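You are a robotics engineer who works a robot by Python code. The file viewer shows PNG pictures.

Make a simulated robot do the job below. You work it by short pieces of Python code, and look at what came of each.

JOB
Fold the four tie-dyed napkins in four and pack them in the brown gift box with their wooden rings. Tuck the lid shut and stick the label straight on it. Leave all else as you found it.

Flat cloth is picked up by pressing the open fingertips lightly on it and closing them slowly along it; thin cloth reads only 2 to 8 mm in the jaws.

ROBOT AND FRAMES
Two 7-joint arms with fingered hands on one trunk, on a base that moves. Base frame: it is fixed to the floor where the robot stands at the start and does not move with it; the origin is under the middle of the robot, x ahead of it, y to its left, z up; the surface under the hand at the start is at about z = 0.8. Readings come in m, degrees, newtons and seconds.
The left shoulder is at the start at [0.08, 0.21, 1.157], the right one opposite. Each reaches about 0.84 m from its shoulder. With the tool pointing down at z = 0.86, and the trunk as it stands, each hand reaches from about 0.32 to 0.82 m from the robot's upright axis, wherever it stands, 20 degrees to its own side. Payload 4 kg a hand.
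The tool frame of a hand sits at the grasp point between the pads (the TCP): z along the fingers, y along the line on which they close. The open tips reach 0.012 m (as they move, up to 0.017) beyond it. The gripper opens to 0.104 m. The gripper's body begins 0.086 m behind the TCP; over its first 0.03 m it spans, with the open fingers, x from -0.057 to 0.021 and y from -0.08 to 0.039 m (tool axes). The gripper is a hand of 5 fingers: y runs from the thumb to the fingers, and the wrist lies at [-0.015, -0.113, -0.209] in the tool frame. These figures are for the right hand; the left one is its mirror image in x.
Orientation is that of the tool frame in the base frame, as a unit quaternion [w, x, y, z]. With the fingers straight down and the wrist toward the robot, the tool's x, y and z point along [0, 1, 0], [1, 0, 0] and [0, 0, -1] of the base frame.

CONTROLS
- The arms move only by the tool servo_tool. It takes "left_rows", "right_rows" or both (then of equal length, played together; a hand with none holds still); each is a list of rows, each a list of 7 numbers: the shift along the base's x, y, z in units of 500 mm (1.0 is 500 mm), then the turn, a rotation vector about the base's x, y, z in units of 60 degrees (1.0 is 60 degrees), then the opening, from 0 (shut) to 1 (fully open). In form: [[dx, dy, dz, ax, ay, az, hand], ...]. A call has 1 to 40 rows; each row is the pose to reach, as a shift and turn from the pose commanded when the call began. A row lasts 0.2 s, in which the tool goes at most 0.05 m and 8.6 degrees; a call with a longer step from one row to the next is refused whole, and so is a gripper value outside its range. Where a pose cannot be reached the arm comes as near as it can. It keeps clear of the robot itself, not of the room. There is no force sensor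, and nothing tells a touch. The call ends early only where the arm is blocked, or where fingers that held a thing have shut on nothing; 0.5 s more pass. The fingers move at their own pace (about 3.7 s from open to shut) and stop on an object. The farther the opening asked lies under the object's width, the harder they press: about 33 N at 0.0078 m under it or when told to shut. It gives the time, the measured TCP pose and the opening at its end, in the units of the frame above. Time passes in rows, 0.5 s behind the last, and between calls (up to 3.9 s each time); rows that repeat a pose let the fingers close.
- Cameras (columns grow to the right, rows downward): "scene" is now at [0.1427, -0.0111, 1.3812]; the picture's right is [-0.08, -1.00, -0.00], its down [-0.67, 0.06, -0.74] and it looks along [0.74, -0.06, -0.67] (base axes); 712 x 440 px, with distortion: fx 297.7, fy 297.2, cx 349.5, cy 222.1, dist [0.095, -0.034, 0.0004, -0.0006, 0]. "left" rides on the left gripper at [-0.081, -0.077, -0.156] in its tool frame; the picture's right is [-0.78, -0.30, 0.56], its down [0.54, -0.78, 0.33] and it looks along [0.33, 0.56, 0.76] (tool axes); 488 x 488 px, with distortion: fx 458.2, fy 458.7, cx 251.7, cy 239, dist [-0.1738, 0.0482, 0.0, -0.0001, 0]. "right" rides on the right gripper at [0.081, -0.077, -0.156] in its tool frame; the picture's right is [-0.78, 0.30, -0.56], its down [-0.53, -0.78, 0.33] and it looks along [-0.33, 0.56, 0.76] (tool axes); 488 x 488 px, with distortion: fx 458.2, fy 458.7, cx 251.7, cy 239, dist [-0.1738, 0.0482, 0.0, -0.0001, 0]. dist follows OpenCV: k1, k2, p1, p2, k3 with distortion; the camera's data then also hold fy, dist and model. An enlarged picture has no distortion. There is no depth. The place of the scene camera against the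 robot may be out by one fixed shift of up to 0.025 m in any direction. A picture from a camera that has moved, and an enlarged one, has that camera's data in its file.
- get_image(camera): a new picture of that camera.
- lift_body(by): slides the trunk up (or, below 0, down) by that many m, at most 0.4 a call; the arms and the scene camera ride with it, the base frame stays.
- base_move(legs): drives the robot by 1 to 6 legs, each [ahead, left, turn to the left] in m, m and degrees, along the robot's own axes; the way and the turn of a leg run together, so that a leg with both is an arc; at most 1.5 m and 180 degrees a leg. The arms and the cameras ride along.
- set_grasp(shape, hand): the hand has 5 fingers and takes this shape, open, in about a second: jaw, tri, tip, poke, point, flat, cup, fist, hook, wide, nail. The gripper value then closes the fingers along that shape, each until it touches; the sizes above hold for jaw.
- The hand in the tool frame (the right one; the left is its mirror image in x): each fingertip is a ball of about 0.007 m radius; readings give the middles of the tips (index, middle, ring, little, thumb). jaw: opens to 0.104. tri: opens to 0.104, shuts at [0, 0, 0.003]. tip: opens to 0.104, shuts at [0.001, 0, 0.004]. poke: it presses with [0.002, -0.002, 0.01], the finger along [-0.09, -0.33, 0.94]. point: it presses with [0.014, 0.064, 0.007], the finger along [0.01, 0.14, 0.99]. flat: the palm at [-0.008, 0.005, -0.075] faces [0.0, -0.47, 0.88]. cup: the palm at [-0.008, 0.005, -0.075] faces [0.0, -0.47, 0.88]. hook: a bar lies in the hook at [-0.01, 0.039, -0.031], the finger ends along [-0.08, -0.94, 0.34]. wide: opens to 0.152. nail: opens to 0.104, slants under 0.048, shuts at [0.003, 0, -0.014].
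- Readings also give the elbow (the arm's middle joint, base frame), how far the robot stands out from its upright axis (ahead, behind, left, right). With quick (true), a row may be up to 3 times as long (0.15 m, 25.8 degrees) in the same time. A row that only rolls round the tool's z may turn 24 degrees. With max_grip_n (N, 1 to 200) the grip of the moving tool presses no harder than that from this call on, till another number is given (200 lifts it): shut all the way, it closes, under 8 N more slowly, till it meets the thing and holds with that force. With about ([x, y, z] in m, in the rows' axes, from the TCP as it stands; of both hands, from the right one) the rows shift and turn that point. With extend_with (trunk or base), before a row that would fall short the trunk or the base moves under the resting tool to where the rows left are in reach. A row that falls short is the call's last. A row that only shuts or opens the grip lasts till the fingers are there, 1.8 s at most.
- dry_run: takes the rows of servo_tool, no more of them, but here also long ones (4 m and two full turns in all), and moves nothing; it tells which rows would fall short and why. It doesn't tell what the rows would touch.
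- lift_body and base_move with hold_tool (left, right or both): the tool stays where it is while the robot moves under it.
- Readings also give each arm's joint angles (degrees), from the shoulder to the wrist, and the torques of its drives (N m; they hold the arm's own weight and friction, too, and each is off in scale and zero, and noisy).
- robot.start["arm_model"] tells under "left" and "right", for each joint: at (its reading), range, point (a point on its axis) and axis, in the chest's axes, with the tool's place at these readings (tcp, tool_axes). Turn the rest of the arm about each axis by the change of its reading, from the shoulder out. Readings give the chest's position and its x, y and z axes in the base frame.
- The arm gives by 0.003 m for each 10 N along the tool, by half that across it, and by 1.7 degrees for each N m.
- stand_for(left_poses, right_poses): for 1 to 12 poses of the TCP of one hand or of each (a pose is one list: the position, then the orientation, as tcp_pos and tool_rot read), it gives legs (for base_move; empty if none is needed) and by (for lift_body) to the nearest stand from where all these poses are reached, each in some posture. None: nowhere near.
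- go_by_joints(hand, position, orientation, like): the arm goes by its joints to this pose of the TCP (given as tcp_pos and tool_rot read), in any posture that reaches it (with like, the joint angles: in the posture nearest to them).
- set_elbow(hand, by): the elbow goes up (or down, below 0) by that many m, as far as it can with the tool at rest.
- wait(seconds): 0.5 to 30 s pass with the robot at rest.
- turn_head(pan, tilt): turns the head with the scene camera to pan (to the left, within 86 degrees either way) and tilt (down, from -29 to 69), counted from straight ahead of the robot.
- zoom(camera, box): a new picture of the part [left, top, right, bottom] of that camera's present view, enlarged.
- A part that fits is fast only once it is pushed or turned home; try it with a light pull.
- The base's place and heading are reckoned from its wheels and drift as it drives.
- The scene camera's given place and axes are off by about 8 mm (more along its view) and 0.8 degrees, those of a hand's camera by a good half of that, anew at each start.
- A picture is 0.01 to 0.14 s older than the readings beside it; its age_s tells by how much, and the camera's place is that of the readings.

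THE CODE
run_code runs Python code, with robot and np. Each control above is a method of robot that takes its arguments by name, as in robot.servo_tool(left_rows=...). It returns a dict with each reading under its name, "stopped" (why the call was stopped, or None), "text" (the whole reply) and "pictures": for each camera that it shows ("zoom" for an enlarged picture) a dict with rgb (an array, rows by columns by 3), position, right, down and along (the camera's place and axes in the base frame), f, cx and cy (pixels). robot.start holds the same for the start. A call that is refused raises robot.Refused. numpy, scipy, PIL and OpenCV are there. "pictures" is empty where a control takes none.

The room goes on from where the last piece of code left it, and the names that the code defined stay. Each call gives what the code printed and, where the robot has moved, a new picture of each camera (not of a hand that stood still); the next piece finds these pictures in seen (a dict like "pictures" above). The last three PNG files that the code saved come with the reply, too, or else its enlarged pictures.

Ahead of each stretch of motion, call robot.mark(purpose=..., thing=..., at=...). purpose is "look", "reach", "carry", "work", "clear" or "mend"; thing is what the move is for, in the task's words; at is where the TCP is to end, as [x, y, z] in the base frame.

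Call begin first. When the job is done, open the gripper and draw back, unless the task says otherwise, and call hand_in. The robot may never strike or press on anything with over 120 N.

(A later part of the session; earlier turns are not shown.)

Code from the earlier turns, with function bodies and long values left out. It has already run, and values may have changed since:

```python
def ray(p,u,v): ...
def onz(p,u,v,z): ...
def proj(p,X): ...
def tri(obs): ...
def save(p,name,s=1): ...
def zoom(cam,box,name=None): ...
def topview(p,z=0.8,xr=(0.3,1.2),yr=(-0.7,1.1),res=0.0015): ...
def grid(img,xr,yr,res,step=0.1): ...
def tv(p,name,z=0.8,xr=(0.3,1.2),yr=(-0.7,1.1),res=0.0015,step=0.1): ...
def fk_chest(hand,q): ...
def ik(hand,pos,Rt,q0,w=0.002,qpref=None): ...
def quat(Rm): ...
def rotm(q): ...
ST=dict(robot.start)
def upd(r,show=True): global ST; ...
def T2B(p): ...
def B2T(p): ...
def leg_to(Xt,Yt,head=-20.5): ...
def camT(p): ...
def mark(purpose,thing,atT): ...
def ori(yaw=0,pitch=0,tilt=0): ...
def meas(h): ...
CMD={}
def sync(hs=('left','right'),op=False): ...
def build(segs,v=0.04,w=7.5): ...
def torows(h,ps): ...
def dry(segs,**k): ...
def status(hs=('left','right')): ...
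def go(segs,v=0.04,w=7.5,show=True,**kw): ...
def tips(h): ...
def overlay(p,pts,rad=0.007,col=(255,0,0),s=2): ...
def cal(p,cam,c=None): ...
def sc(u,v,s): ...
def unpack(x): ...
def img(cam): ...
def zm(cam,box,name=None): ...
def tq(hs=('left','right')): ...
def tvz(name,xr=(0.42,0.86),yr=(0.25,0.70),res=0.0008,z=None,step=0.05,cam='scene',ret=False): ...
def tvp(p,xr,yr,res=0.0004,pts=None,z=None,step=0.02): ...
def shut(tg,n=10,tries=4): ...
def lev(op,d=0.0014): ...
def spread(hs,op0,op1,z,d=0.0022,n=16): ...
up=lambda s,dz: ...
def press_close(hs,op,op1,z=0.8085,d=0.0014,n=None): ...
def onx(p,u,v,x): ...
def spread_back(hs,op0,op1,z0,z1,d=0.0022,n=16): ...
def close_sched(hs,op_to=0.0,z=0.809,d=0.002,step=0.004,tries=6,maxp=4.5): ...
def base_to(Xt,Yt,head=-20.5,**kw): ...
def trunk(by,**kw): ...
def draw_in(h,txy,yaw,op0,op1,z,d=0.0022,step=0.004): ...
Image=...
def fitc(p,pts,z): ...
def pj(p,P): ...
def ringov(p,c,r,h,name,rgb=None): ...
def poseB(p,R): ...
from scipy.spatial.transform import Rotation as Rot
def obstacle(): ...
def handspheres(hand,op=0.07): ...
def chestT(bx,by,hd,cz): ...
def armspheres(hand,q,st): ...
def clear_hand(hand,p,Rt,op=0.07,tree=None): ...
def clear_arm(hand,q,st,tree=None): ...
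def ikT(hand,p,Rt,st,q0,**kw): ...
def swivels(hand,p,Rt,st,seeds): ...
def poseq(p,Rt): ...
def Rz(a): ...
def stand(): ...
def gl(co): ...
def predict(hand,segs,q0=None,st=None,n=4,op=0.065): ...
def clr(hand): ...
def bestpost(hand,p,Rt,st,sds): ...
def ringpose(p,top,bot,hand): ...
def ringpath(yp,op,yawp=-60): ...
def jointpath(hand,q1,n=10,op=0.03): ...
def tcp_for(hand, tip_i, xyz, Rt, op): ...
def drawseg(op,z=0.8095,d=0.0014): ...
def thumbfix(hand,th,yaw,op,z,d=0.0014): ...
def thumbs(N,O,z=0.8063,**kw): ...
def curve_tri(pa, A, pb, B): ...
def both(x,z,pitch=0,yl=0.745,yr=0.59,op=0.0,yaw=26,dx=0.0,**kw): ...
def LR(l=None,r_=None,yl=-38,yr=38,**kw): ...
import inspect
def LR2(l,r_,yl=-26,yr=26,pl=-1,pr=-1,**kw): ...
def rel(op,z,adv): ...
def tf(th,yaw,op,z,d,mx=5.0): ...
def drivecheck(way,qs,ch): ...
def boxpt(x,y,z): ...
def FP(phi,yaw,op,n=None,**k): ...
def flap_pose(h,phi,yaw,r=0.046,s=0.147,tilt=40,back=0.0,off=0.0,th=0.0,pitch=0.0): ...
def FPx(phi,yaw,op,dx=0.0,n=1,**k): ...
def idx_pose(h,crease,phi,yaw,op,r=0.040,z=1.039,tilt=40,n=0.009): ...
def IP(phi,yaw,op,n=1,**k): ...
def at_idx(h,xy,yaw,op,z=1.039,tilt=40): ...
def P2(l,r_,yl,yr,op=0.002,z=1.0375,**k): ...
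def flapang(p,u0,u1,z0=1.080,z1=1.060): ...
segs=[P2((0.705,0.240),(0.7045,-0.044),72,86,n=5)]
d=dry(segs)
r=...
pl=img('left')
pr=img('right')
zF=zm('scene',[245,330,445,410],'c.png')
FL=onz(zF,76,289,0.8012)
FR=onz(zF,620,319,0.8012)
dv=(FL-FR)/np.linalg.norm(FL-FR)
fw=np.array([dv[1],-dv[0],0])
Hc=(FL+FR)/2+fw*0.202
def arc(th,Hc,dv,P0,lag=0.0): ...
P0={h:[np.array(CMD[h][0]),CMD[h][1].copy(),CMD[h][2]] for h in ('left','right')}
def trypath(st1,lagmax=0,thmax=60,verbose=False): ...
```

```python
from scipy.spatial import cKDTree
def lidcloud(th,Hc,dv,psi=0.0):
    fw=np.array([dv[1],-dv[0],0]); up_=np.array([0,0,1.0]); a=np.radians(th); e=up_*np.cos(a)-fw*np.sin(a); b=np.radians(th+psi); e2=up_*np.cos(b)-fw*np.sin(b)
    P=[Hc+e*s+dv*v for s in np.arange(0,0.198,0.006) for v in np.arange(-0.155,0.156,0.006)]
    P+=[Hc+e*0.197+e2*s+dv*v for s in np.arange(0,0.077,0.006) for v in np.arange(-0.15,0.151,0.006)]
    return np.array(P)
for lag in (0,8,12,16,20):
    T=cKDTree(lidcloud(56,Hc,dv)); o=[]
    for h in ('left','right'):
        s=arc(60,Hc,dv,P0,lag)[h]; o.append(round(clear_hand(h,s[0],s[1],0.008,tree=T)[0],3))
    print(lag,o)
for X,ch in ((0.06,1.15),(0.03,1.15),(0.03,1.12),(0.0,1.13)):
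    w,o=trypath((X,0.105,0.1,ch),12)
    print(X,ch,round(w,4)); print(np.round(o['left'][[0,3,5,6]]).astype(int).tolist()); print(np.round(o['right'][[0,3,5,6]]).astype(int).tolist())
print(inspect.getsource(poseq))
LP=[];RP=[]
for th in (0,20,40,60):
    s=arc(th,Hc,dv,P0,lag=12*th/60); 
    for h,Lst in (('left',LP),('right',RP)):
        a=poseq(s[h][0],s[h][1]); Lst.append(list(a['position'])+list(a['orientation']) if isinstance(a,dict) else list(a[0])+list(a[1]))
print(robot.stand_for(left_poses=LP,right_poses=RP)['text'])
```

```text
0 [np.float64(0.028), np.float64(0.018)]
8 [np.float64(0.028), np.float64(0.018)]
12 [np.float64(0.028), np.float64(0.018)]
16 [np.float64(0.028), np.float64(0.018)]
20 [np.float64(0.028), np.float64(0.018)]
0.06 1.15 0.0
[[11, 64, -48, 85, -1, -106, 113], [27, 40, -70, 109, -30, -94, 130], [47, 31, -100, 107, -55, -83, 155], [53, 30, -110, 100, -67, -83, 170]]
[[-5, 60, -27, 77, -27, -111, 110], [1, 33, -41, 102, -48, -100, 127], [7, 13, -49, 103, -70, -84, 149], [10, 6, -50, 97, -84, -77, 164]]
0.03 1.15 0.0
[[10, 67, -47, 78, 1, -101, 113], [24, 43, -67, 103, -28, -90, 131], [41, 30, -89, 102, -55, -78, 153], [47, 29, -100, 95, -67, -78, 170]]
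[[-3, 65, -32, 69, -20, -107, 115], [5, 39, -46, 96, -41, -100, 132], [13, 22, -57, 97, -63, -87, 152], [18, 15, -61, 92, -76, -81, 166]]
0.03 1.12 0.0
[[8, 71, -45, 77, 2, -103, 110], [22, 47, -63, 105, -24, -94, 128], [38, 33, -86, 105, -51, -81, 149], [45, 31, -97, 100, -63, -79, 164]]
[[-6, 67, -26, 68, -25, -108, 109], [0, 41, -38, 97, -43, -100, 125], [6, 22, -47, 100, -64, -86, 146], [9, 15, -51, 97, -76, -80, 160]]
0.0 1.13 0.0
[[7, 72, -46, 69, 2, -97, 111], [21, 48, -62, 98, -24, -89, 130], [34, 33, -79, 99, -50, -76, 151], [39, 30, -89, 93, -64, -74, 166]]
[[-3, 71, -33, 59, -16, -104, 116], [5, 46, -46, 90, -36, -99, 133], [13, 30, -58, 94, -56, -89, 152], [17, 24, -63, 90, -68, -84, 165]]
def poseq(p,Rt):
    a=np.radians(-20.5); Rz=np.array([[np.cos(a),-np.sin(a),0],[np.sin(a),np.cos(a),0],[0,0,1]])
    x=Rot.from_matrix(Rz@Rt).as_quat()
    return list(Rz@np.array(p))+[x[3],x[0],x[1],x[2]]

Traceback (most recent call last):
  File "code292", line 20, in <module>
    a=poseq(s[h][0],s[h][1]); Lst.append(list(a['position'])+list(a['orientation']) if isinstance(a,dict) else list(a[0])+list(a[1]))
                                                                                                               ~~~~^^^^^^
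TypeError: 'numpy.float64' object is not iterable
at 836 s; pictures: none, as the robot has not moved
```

```python
T=cKDTree(lidcloud(56,Hc,dv))
for lag in (15,20,25,30,35):
    o=[]
    for h in ('left','right'):
        s=arc(60,Hc,dv,P0,lag)[h]; S=handspheres(h,0.008); C=S[:,:3]@s[1].T+s[0]; dd=T.query(C)[0]-S[:,3]; m=S[:,2]<-0.045
        i=np.argmin(np.where(m,dd,9)); o.append((round(dd[i],3),np.round(S[i,:3],3).tolist()))
    print(lag,o)
for X,ch,lag in ((0.10,1.336,25),(0.08,1.25,20),(0.06,1.22,18),(0.05,1.18,16)):
    w,o=trypath((X,0.105,0.1,ch),lag)
    print(X,ch,lag,round(w,4)); print(np.round(o['left'][[0,3,5,6]]).astype(int).tolist()); print(np.round(o['right'][[0,3,5,6]]).astype(int).tolist())
LP=[poseq(*arc(th,Hc,dv,P0,lag=16*th/60)['left'][:2]) for th in (0,20,40,60)]; RP=[poseq(*arc(th,Hc,dv,P0,lag=16*th/60)['right'][:2]) for th in (0,20,40,60)]
print(robot.stand_for(left_poses=[[float(v) for v in a] for a in LP],right_poses=[[float(v) for v in a] for a in RP])['text'])
```

```text
15 [(np.float64(0.059), [-0.006, 0.028, -0.075]), (np.float64(0.049), [0.0, -0.045, -0.06])]
20 [(np.float64(0.054), [-0.006, 0.028, -0.075]), (np.float64(0.042), [0.088, -0.088, -0.171])]
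25 [(np.float64(0.048), [-0.006, 0.028, -0.075]), (np.float64(0.036), [0.088, -0.088, -0.171])]
30 [(np.float64(0.041), [-0.088, -0.088, -0.171]), (np.float64(0.032), [0.088, -0.088, -0.171])]
35 [(np.float64(0.036), [-0.088, -0.088, -0.171]), (np.float64(0.029), [0.0, -0.045, -0.06])]
0.1 1.336 25 0.0026
[[21, 39, -65, 88, -14, -90, 126], [52, 22, -100, 97, -44, -78, 146], [75, 18, -128, 87, -67, -72, 170], [100, 11, -145, 83, -77, -66, 170]]
[[8, 38, -50, 80, -24, -99, 132], [20, 14, -62, 92, -53, -87, 148], [23, -3, -60, 85, -79, -73, 167], [41, -12, -68, 82, -90, -63, 170]]
0.08 1.25 20 0.0004
[[16, 50, -57, 89, -7, -98, 119], [38, 27, -83, 105, -39, -84, 136], [57, 28, -115, 98, -57, -82, 164], [105, 10, -145, 91, -84, -63, 170]]
[[5, 49, -44, 81, -20, -107, 125], [15, 25, -60, 99, -46, -97, 141], [26, 5, -66, 95, -73, -80, 158], [45, -7, -77, 89, -90, -68, 170]]
0.06 1.22 18 0.0
[[14, 56, -53, 86, -4, -99, 117], [32, 32, -76, 104, -35, -86, 134], [52, 27, -105, 100, -57, -79, 159], [71, 15, -116, 92, -78, -68, 170]]
[[3, 55, -42, 77, -18, -107, 122], [13, 31, -57, 98, -42, -99, 139], [24, 14, -69, 96, -66, -85, 157], [29, 6, -71, 90, -80, -78, 169]]
0.05 1.18 16 0.0
[[12, 61, -50, 83, -2, -101, 115], [28, 38, -71, 105, -30, -90, 131], [47, 28, -98, 103, -55, -79, 154], [52, 28, -109, 96, -65, -80, 170]]
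[[0, 59, -37, 75, -19, -109, 118], [9, 35, -51, 98, -41, -101, 134], [18, 17, -62, 99, -64, -87, 152], [23, 10, -65, 94, -77, -80, 165]]
legs: []
by: 0.0
at 836 s; pictures: scene
```

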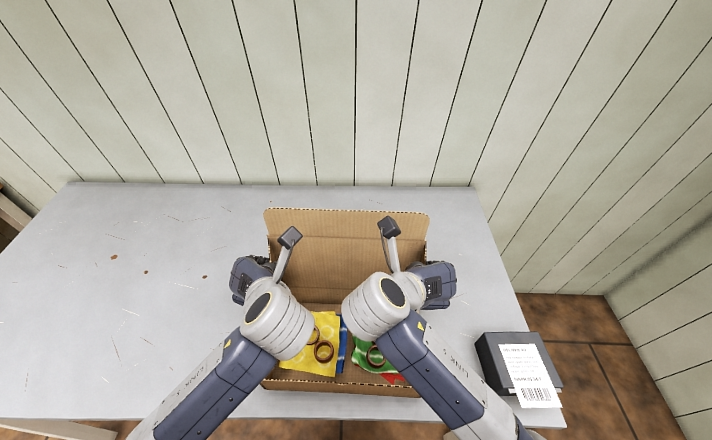

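```python
print(r['left_joint torques'],r['right_joint torques'],r['left_joint angles'],r['right_joint angles'])
print(r['text'][:300])
def jacF(h,q,st):
    pc,Rc=chestT(*st); q=np.array(q,float); p0=Rc@fk_chest(h,q)[0]+pc; J=[]
    for i in range(7):
        d_=np.zeros(7); d_[i]=0.1; J.append((Rc@fk_chest(h,q+d_)[0]+pc-p0)/np.radians(0.1))
    return np.array(J)
for h in ('left','right'): print(h,'torque per N along +Y',np.round(jacF(h,r[h+'_joint angles'],stand())[:,1],3))
```

```text
[-2.48, 0.8, -1.86, 8.25, 0.73, 1.98, -0.24] [-2.7, 5.32, -2.44, 5.37, 0.24, 1.38, -0.13] [43.5, 17.2, -86.1, 114.2, -33.8, -98.6, 120.2] [17.6, 17.0, -61.6, 107.3, -40.6, -110.2, 127.9]
time_s: 836.1
left_tcp_pos: [0.7462, -0.0179, 1.0385]
left_tool_rot: [0.324, 0.309, 0.887, -0.111]
left_opening: 0.0082
left_shape: jaw
left_fingertips: [[-0.0062, 0.0152, 0.004], [0.0105, 0.0105, 0.0044], [0.0259, 0.0141, -0.0015], [0.043, 0.0101, -0.0127], [-0.004, -0.0012, 0.0001]]
left_joint ang
left torque per N along +Y [ 0.389  0.205  0.308 -0.106 -0.159 -0.165  0.005]
right torque per N along +Y [-0.386 -0.089 -0.286  0.086  0.15   0.144 -0.011]
at 836 s; pictures: none, as the robot has not moved
```

```python
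for lag in (20,30,38):
    segs=[dict(arc(th,Hc,dv,P0,lag=lag*th/60),n=1) for th in np.arange(4,61,4)]
    print('lag',lag); d=dry(segs)
```

```text
lag 20
15 rows: left hand would fall short: row 12, 13, 14, 15 (row 12: joint 7 at its end (1 is at the shoulder); short by 0.011 m and 3.0 degrees; another posture of the arm reaches the last pose; with extend_with the robot looks for a place from which the rows are in reach)
right hand would fall short: row 12, 13, 14, 15 (row 12: joint 7 at its end (1 is at the shoulder); short by 0.011 m and 3.0 degrees; another posture of the arm reaches the last pose; with extend_with the robot looks for a place from which the rows are in reach)
left fingertips at the last pose, as now bent (base frame): [[0.654, 0.03, 0.94], [0.65, 0.03, 0.924], [0.648, 0.04, 0.909], [0.635, 0.047, 0.895], [0.641, 0.02, 0.936]]
right fingertips at the last pose, as now bent (base frame): [[0.538, -0.254, 0.949], [0.534, -0.252, 0.932], [0.527, -0.253, 0.918], [0.513, -0.251, 0.905], [0.538, -0.24, 0.946]]
lag 30
15 rows: left hand would fall short: row 14, 15 (row 14: joint 7 at its end (1 is at the shoulder); short by 0.009 m and 2.0 degrees; another posture of the arm reaches the last pose; with extend_with the robot looks for a place from which the rows are in reach)
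right hand would fall short: row 14, 15 (row 14: joint 7 at its end (1 is at the shoulder); short by 0.009 m and 2.0 degrees; another posture of the arm reaches the last pose; with extend_with the robot looks for a place from which the rows are in reach)
left fingertips at the last pose, as now bent (base frame): [[0.655, 0.029, 0.939], [0.649, 0.03, 0.923], [0.644, 0.042, 0.91], [0.63, 0.05, 0.899], [0.642, 0.019, 0.936]]
right fingertips at the last pose, as now bent (base frame): [[0.539, -0.254, 0.948], [0.532, -0.252, 0.932], [0.523, -0.251, 0.919], [0.507, -0.249, 0.909], [0.538, -0.24, 0.946]]
lag 38
15 rows: every row is in reach
left fingertips at the last pose, as now bent (base frame): [[0.656, 0.029, 0.937], [0.648, 0.031, 0.923], [0.641, 0.043, 0.911], [0.626, 0.051, 0.902], [0.642, 0.019, 0.936]]
right fingertips at the last pose, as now bent (base frame): [[0.539, -0.254, 0.947], [0.531, -0.251, 0.932], [0.52, -0.25, 0.92], [0.503, -0.247, 0.912], [0.539, -0.24, 0.946]]
at 836 s; pictures: scene
```

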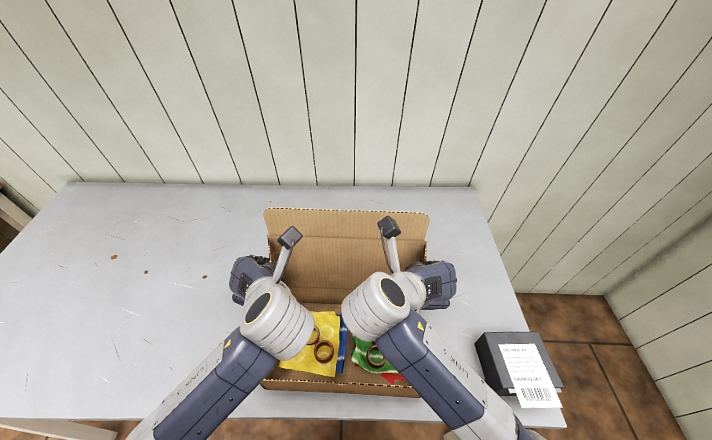

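```python
def arc2(th,lagf=38/60,dz=0.002,n=1):
    s=arc(th,Hc,dv,P0,lag=lagf*th)
    for h in ('left','right'): s[h]=(s[h][0]-np.array([0,0,dz*min(1,th/3)]),s[h][1],s[h][2])
    s['n']=n; return s
mark('work','lid: close with the side flaps held in',list(arc2(60)['left'][0]))
segs=[arc2(th) for th in (2,5,8,12,16,20,24,28)]
d=dry(segs)
if 'every row' in d['text']: r=go(segs)
print(ST['left_fingertips'],ST['right_fingertips'],r['left_joint torques'],r['right_joint torques'])
pl=img('left'); pr=img('right')
Image.fromarray(np.hstack([pl['rgb'],pr['rgb']])).resize((1464,732)).save('a.png')
zs=zm('scene',[215,210,495,410],'b.png')
```

```text
8 rows: every row is in reach
left fingertips at the last pose, as now bent (base frame): [[0.698, 0.011, 1.004], [0.688, 0.014, 0.992], [0.679, 0.027, 0.982], [0.662, 0.036, 0.977], [0.685, 0.001, 1.004]]
right fingertips at the last pose, as now bent (base frame): [[0.586, -0.274, 1.01], [0.575, -0.27, 0.997], [0.562, -0.268, 0.987], [0.544, -0.264, 0.983], [0.585, -0.26, 1.01]]
t 838.2 8 rows
  left T [0.6371 0.2478 1.0058] err [-0.0024  0.0049  0.0043] rot err [ 0.2 -0.5  1.2] open 0.0076 q [71.2, 29.1, -138.1, 116.8, -42.8, -100.9, 152.0] elb [0.353 0.468 1.081]
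  right T [ 0.6362 -0.044   1.01  ] err [-0.0014 -0.0029  0.0029] rot err [-0.4 -0.6 -0.6] open 0.0072 q [22.1, -19.7, -57.3, 111.3, -74.4, -80.6, 135.7] elb [ 0.206 -0.08   1.057]
[[-0.0062, 0.0152, 0.004], [0.0105, 0.0105, 0.0044], [0.0269, 0.011, -0.0011], [0.043, 0.0101, -0.0127], [-0.0027, -0.0014, -0.0001]] [[0.0047, 0.0105, 0.0032], [-0.0109, 0.0089, 0.0032], [-0.0265, 0.0122, -0.0017], [-0.0415, 0.0092, -0.0134], [0.0025, -0.0022, 0.0002]] [-1.99, -1.19, -1.17, 6.25, 0.48, 2.12, -0.45] [-1.55, -1.25, -3.93, 3.19, 0.33, 1.13, -0.26]
at 838 s; pictures: scene, right, left, a.png, b.png
```

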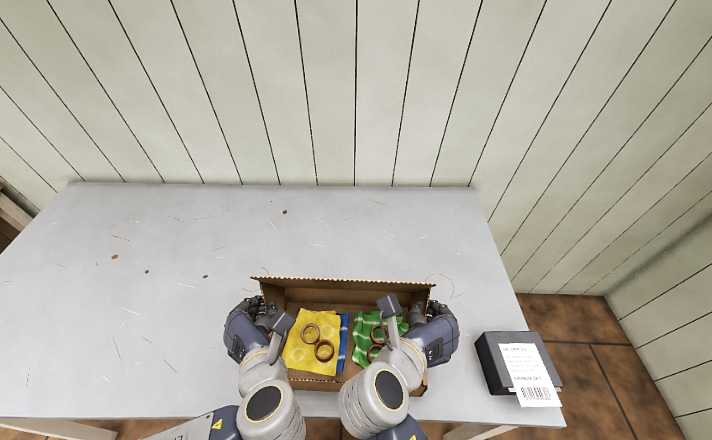

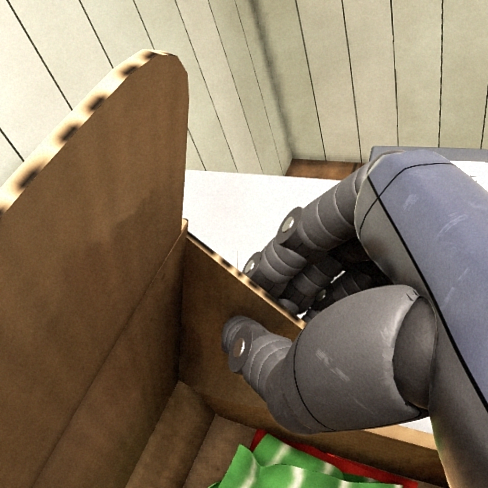

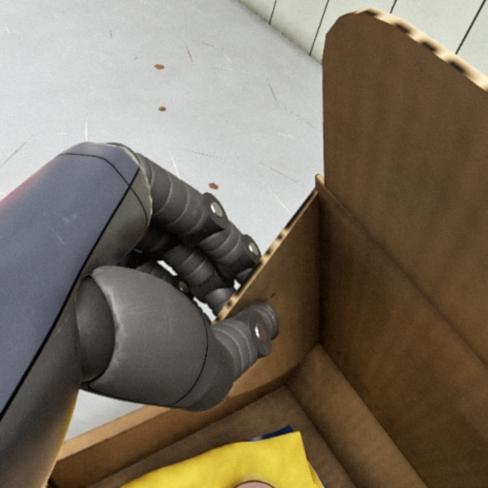

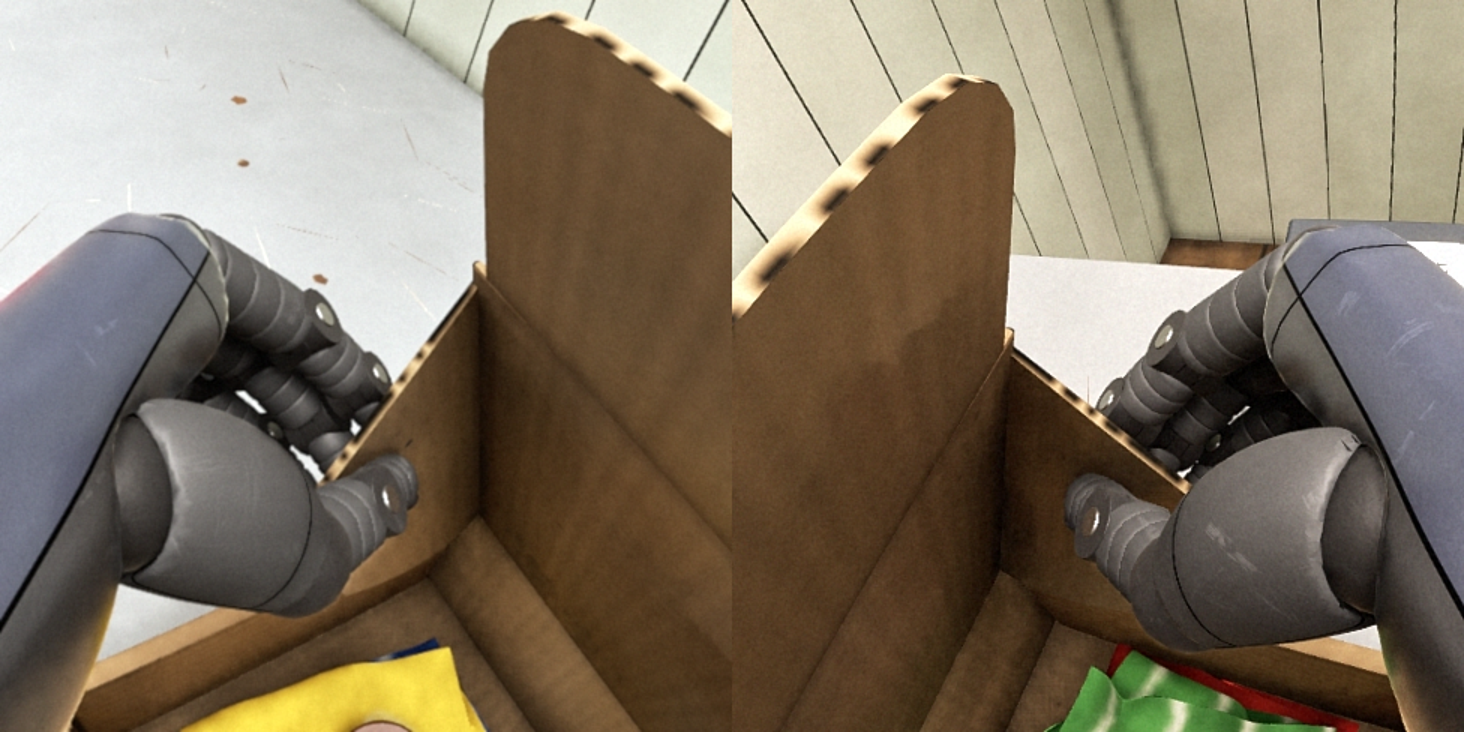

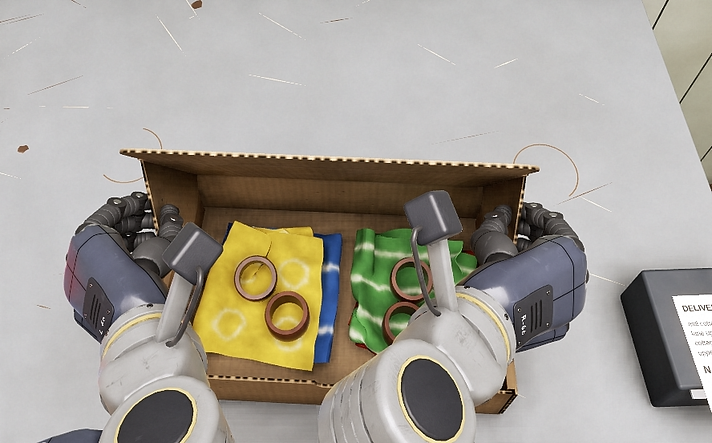

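```python
segs=[arc2(th,dz=dz) for th,dz in ((32,0.0015),(36,0.001),(40,0.0005),(44,0.0),(48,0.0))]
d=dry(segs)
if 'every row' in d['text']: r=go(segs)
print(ST['left_fingertips'],ST['right_fingertips'],r['left_joint torques'],r['right_joint torques'])
pl=img('left'); pr=img('right')
Image.fromarray(np.hstack([pl['rgb'],pr['rgb']])).resize((1464,732)).save('a.png')
zs=zm('scene',[215,240,495,440],'b.png')
```

```text
5 rows: left hand would fall short: row 5 (row 5: joint 3, 7 at its end (1 is at the shoulder); short by 0.012 m and 2.0 degrees; another posture of the arm reaches the last pose; with extend_with the robot looks for a place from which the rows are in reach)
left fingertips at the last pose, as now bent (base frame): [[0.667, 0.024, 0.966], [0.658, 0.026, 0.952], [0.649, 0.036, 0.941], [0.635, 0.047, 0.934], [0.653, 0.015, 0.964]]
right fingertips at the last pose, as now bent (base frame): [[0.551, -0.259, 0.974], [0.544, -0.255, 0.96], [0.531, -0.255, 0.949], [0.515, -0.247, 0.943], [0.551, -0.246, 0.973]]
[[-0.0062, 0.0152, 0.004], [0.0105, 0.0105, 0.0044], [0.0269, 0.011, -0.0011], [0.043, 0.0101, -0.0127], [-0.0027, -0.0014, -0.0001]] [[0.0047, 0.0105, 0.0032], [-0.0109, 0.0089, 0.0032], [-0.0265, 0.0122, -0.0017], [-0.0415, 0.0092, -0.0134], [0.0025, -0.0022, 0.0002]] [-1.99, -1.19, -1.17, 6.25, 0.48, 2.12, -0.45] [-1.55, -1.25, -3.93, 3.19, 0.33, 1.13, -0.26]
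at 838 s; pictures: scene, a.png, b.png
```

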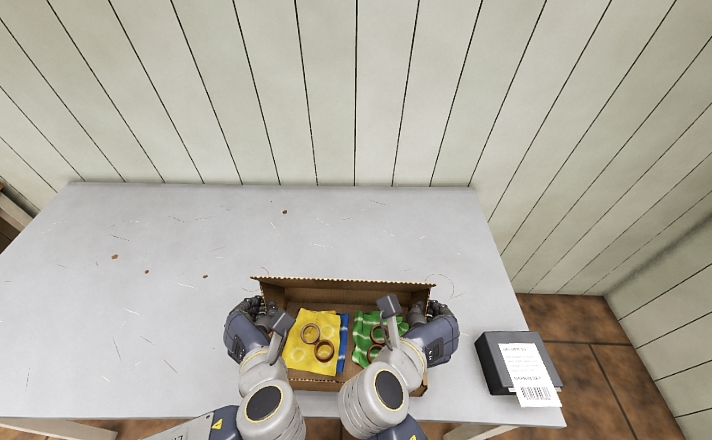

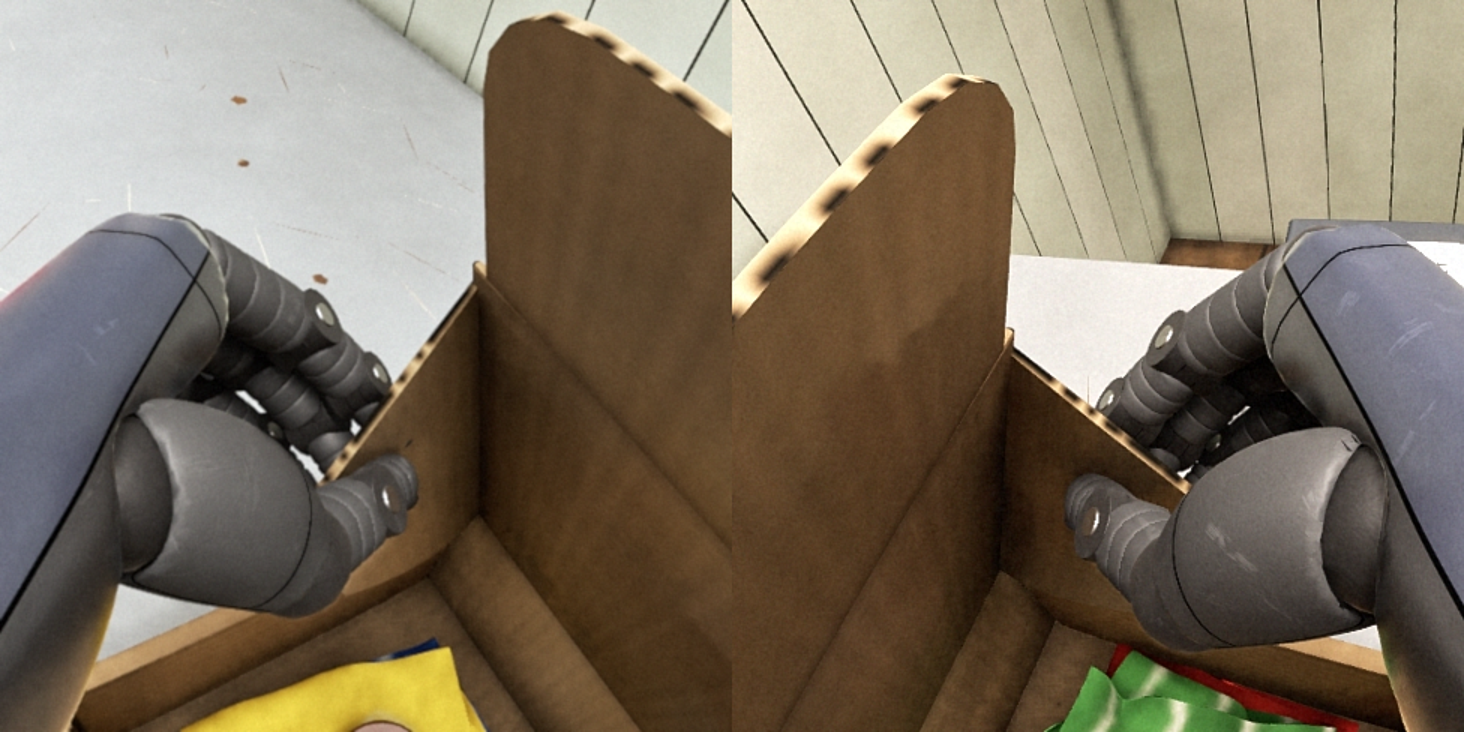

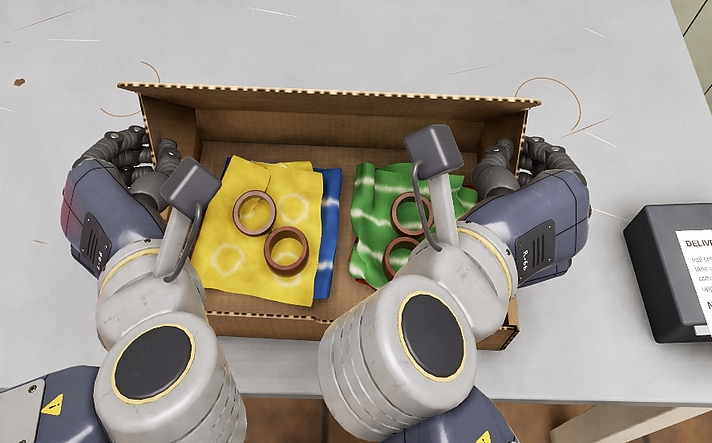

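```python
def arc3(th,rotL,rotR,dz=0.0,n=1):
    a=arc(th,Hc,dv,P0,lag=th-rotL); b=arc(th,Hc,dv,P0,lag=th-rotR)
    return dict(left=(a['left'][0]-[0,0,dz],a['left'][1],a['left'][2]),right=(b['right'][0]-[0,0,dz],b['right'][1],b['right'][2]),n=n)
r0=28*22/60
for rl in (10.3,14):
    segs=[arc3(th,r0+(rl-r0)*(th-28)/32,th*22/60) for th in range(32,61,4)]
    print(rl); d=dry(segs)
    s=segs[-1]['left']; S=handspheres('left',0.008); C=S[:,:3]@s[1].T+s[0]; dd=T.query(C)[0]-S[:,3]; print('clear',dd[S[:,2]<-0.045].min())
for st1 in ((0.233,0.105,0.1,1.336),(0.16,0.105,0.1,1.336),(0.12,0.105,0.1,1.336),(0.233,0.105,0.1,1.26),(0.14,0.105,0.1,1.28)):
    o=[]
    for h in ('left','right'):
        q=np.array(ST[h+'_joint angles'],float); w=0
        for th in (28,36,44,52,60):
            s=arc3(th,th*22/60,th*22/60)[h]; q,e1,e2=ikT(h,s[0],s[1],st1,q); w=max(w,e1)
        o.append((np.round(q).astype(int).tolist(),round(w,4)))
    print(st1,o)
```

```text
10.3
8 rows: left hand would fall short: row 7, 8 (row 7: joint 3, 7 at its end (1 is at the shoulder); short by 0.009 m and 0.0 degrees; another posture of the arm reaches the last pose; with extend_with the robot looks for a place from which the rows are in reach)
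left fingertips at the last pose, as now bent (base frame): [[0.657, 0.029, 0.935], [0.646, 0.032, 0.923], [0.635, 0.042, 0.913], [0.62, 0.053, 0.908], [0.642, 0.02, 0.934]]
right fingertips at the last pose, as now bent (base frame): [[0.538, -0.254, 0.946], [0.531, -0.25, 0.932], [0.52, -0.25, 0.92], [0.504, -0.242, 0.912], [0.538, -0.24, 0.945]]
clear 0.014394157222693113
14
8 rows: left hand would fall short: row 6, 7, 8 (row 6: joint 3, 7 at its end (1 is at the shoulder); short by 0.009 m and 0.0 degrees; another posture of the arm reaches the last pose; with extend_with the robot looks for a place from which the rows are in reach)
left fingertips at the last pose, as now bent (base frame): [[0.656, 0.029, 0.936], [0.646, 0.031, 0.923], [0.637, 0.042, 0.912], [0.622, 0.053, 0.906], [0.642, 0.02, 0.934]]
right fingertips at the last pose, as now bent (base frame): [[0.538, -0.254, 0.946], [0.531, -0.25, 0.932], [0.52, -0.25, 0.92], [0.504, -0.242, 0.912], [0.538, -0.24, 0.945]]
clear 0.020584592364700366
(0.233, 0.105, 0.1, 1.336) [([59, 27, -145, 100, -45, -111, 170], np.float64(0.0082)), ([1, -29, -39, 98, -90, -74, 170], np.float64(0.0))]
(0.16, 0.105, 0.1, 1.336) [([78, 24, -145, 95, -57, -85, 170], np.float64(0.0007)), ([12, -17, -45, 92, -83, -71, 163], np.float64(0.0))]
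(0.12, 0.105, 0.1, 1.336) [([68, 24, -132, 91, -54, -81, 170], np.float64(0.0)), ([12, -8, -48, 88, -76, -73, 162], np.float64(0.0))]
(0.233, 0.105, 0.1, 1.26) [([58, 36, -145, 117, -43, -113, 170], np.float64(0.0086)), ([10, -35, -47, 112, -94, -71, 157], np.float64(0.0))]
(0.14, 0.105, 0.1, 1.28) [([56, 36, -132, 104, -43, -97, 170], np.float64(0.0)), ([9, -11, -46, 101, -76, -77, 152], np.float64(0.0))]
at 838 s; pictures: scene
```

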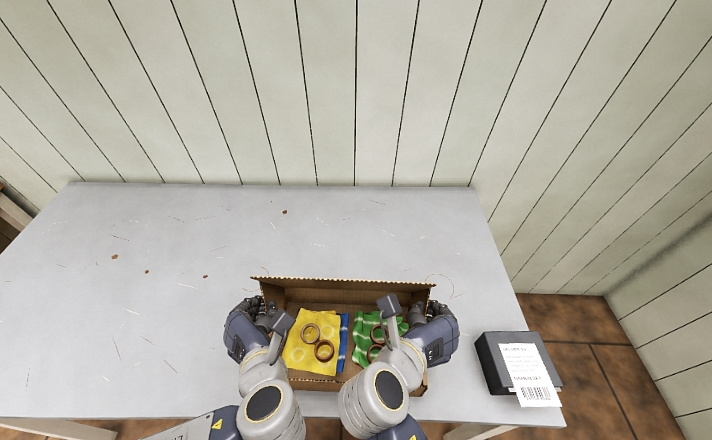

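```python
r=robot.base_move(legs=[[-0.105,0.0,0.0]],hold_tool='both'); upd(r,False); print(r['stopped'],stand()); status()
print(r['left_joint torques'],r['right_joint torques'])
segs=[arc2(th,dz=dz) for th,dz in ((32,0.0015),(36,0.001),(40,0.0005),(44,0.0),(48,0.0),(52,0),(56,0),(60,0))]
d=dry(segs)
pl=img('left'); pr=img('right')
Image.fromarray(np.hstack([pl['rgb'],pr['rgb']])).resize((1464,732)).save('a.png')
zs=zm('scene',[215,200,495,400],'b.png')
```

```text
None (np.float64(0.12717129918954506), np.float64(0.10188871705170899), 0.1999999999999993, 1.3364)
  left T [0.639  0.2469 1.0041] err [-0.0005  0.004   0.0026] rot err [ 0.2 -0.1  1.1] open 0.0072 q [56.5, 16.7, -99.6, 103.4, -41.9, -81.7, 134.2] elb [0.244 0.399 1.05 ]
  right T [ 0.6366 -0.0452  1.0093] err [-0.0009 -0.0041  0.0022] rot err [-0.2 -0.4 -0.8] open 0.007 q [22.2, 14.4, -66.4, 97.1, -47.4, -95.6, 141.3] elb [ 0.266 -0.149  1.044]
[-2.72, -1.63, -1.79, 6.91, 0.71, 2.03, -0.4] [-1.77, 5.3, -1.87, 4.86, 0.05, 1.23, -0.23]
8 rows: every row is in reach
left fingertips at the last pose, as now bent (base frame): [[0.656, 0.028, 0.937], [0.647, 0.03, 0.922], [0.639, 0.039, 0.911], [0.626, 0.05, 0.902], [0.642, 0.019, 0.934]]
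right fingertips at the last pose, as now bent (base frame): [[0.537, -0.255, 0.946], [0.531, -0.252, 0.932], [0.519, -0.251, 0.92], [0.503, -0.243, 0.912], [0.538, -0.241, 0.945]]
at 841 s; pictures: scene, a.png, b.png
```

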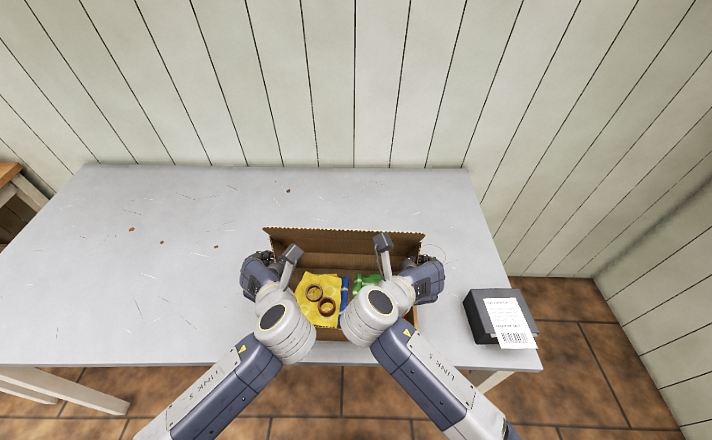

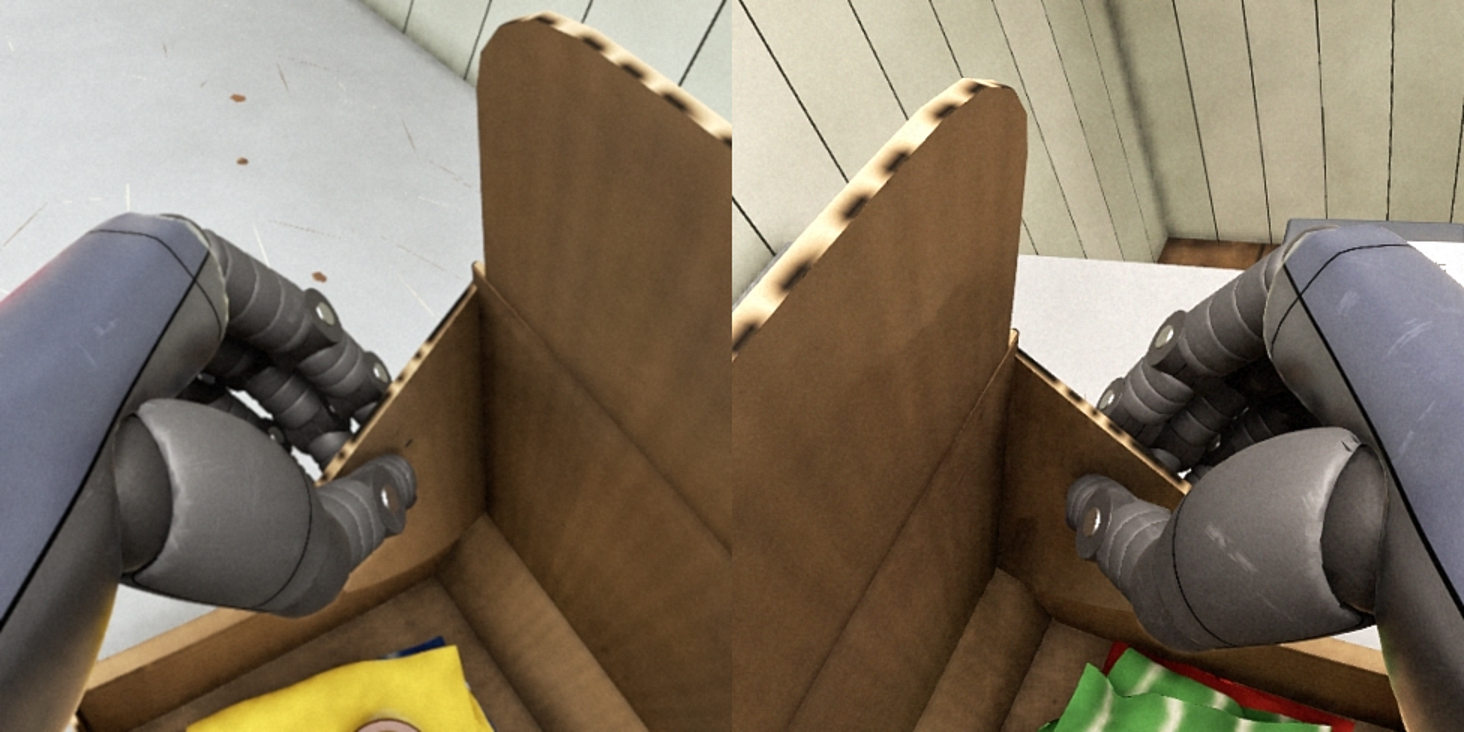

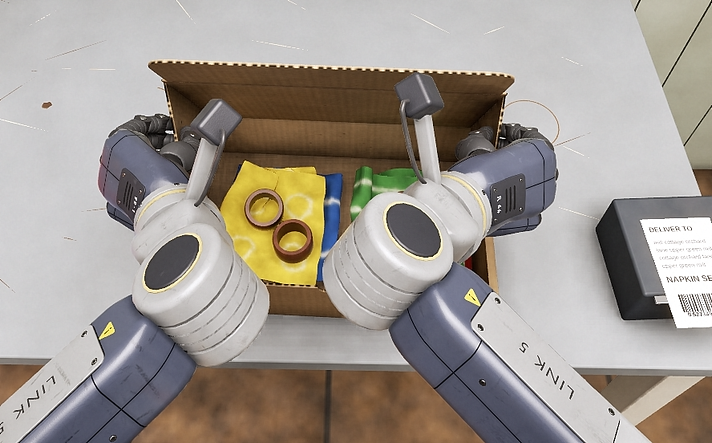

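```python
segs=[arc2(th,dz=dz) for th,dz in ((32,0.0015),(36,0.001),(40,0.0005),(44,0.0),(48,0.0),(52,0))]
d=dry(segs)
if 'every row' in d['text']: r=go(segs)
print(r['left_joint torques'],r['right_joint torques'])
pl=img('left'); pr=img('right')
Image.fromarray(np.hstack([pl['rgb'],pr['rgb']])).resize((1464,732)).save('a.png')
zs=zm('scene',[215,200,495,400],'b.png')
```

```text
6 rows: every row is in reach
left fingertips at the last pose, as now bent (base frame): [[0.663, 0.025, 0.957], [0.654, 0.028, 0.942], [0.645, 0.036, 0.931], [0.631, 0.048, 0.923], [0.649, 0.016, 0.954]]
right fingertips at the last pose, as now bent (base frame): [[0.545, -0.258, 0.964], [0.539, -0.255, 0.951], [0.526, -0.254, 0.94], [0.51, -0.246, 0.933], [0.546, -0.245, 0.964]]
t 842.5 6 rows
  left T [0.601  0.2485 0.9547] err [-0.0006  0.004   0.0021] rot err [-0.1 -0.2  0.8] open 0.007 q [70.5, 25.2, -131.1, 97.2, -50.8, -82.8, 162.8] elb [0.243 0.45  1.071]
  right T [ 0.5959 -0.0438  0.9634] err [-0.0007 -0.0045  0.0014] rot err [-0.  -0.4 -1.1] open 0.0068 q [31.9, -10.7, -63.5, 93.0, -76.1, -72.6, 153.3] elb [ 0.147 -0.088  1.043]
[-1.97, -1.95, -0.78, 7.6, -0.27, 2.12, -0.44] [-1.72, 0.36, -4.23, 4.95, -0.38, 1.27, -0.24]
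at 842 s; pictures: scene, right, left, a.png, b.png
```

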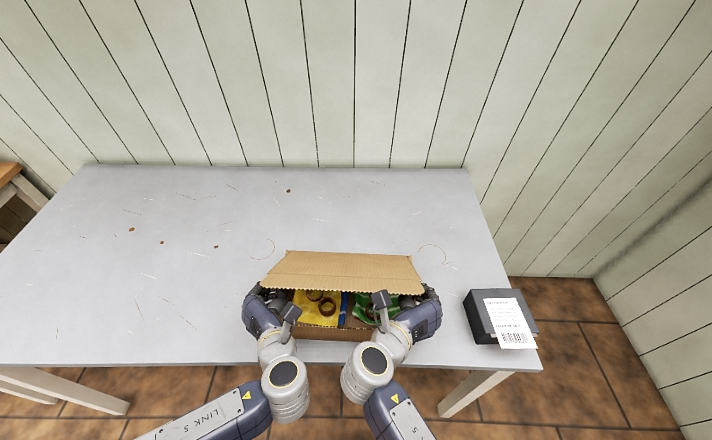

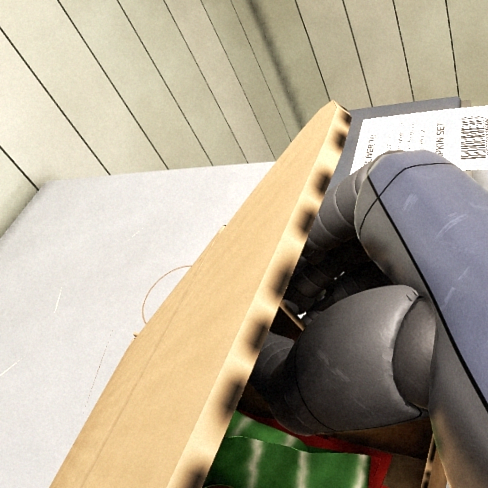

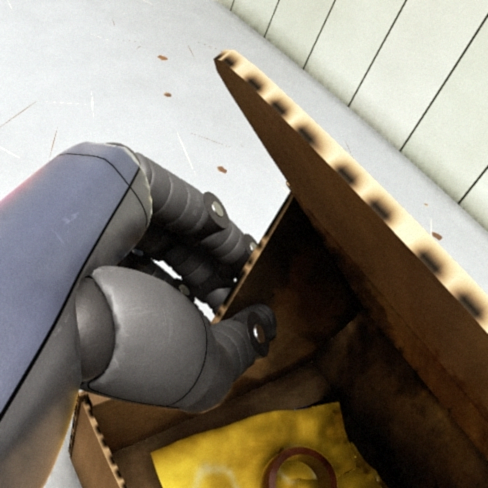

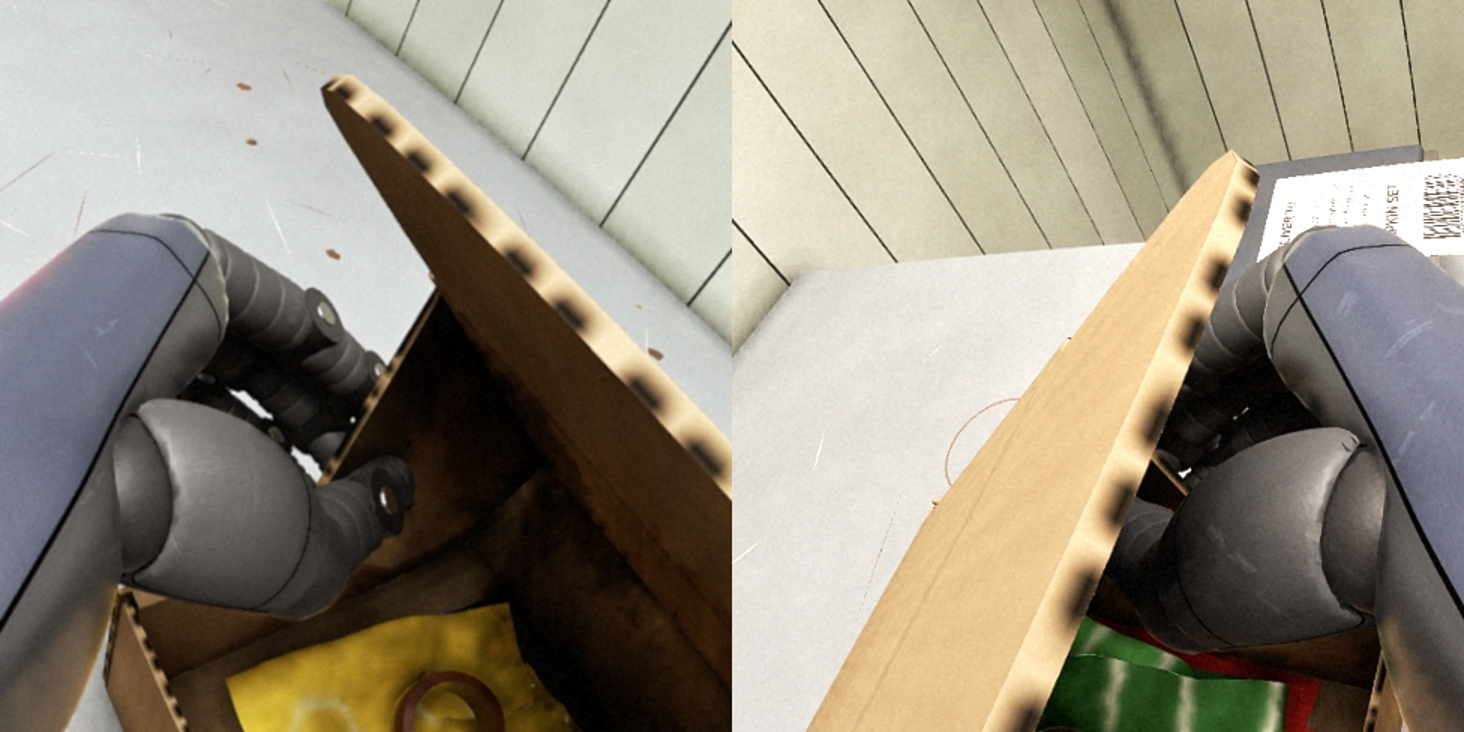

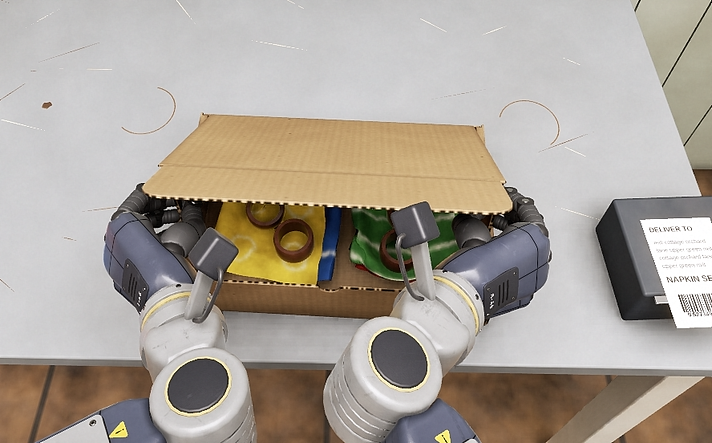

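```python
segs=[arc3(55,19.7,19.7),arc3(58,20.2,20.5),arc3(61,20.5,21.5)]
d=dry(segs)
if 'every row' in d['text']: r=go(segs)
print(r['left_joint torques'],r['right_joint torques'])
pl=img('left'); pr=img('right')
def bright(a,g=0.5): return (255*(a/255.0)**g).astype(np.uint8)
Image.fromarray(bright(np.hstack([pl['rgb'],pr['rgb']]))).resize((1464,732)).save('a.png')
zs=zm('scene',[235,225,465,375],'b.png')
print(np.round(tips('left'),3),np.round(tips('right'),3))
```

```text
3 rows: every row is in reach
left fingertips at the last pose, as now bent (base frame): [[0.656, 0.028, 0.935], [0.646, 0.031, 0.92], [0.637, 0.039, 0.908], [0.624, 0.051, 0.9], [0.641, 0.02, 0.931]]
right fingertips at the last pose, as now bent (base frame): [[0.536, -0.254, 0.943], [0.531, -0.252, 0.929], [0.518, -0.25, 0.918], [0.502, -0.242, 0.91], [0.536, -0.241, 0.941]]
t 843.6 3 rows
  left T [0.5933 0.2475 0.9322] err [-0.0001  0.0026  0.0021] rot err [ 0.2 -0.2  0.7] open 0.0076 q [70.4, 25.1, -134.6, 92.6, -53.2, -82.9, 169.3] elb [0.244 0.45  1.071]
  right T [ 0.5859 -0.0437  0.9414] err [-0.0009 -0.0048  0.0009] rot err [-0.1 -0.3 -1. ] open 0.0068 q [29.0, -13.9, -58.5, 88.7, -82.9, -68.6, 161.5] elb [ 0.131 -0.081  1.048]
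[-1.59, -0.94, -0.25, 8.6, -0.46, 1.67, -0.4] [-1.6, 0.26, -4.5, 5.25, -0.78, 1.2, -0.24]
[[0.603 0.26  0.935]
 [0.595 0.259 0.922]
 [0.583 0.262 0.911]
 [0.566 0.27  0.903]
 [0.593 0.247 0.933]] [[ 0.59  -0.055  0.943]
 [ 0.585 -0.054  0.93 ]
 [ 0.572 -0.057  0.919]
 [ 0.555 -0.055  0.912]
 [ 0.586 -0.041  0.941]]
at 844 s; pictures: scene, right, left, a.png, b.png
```

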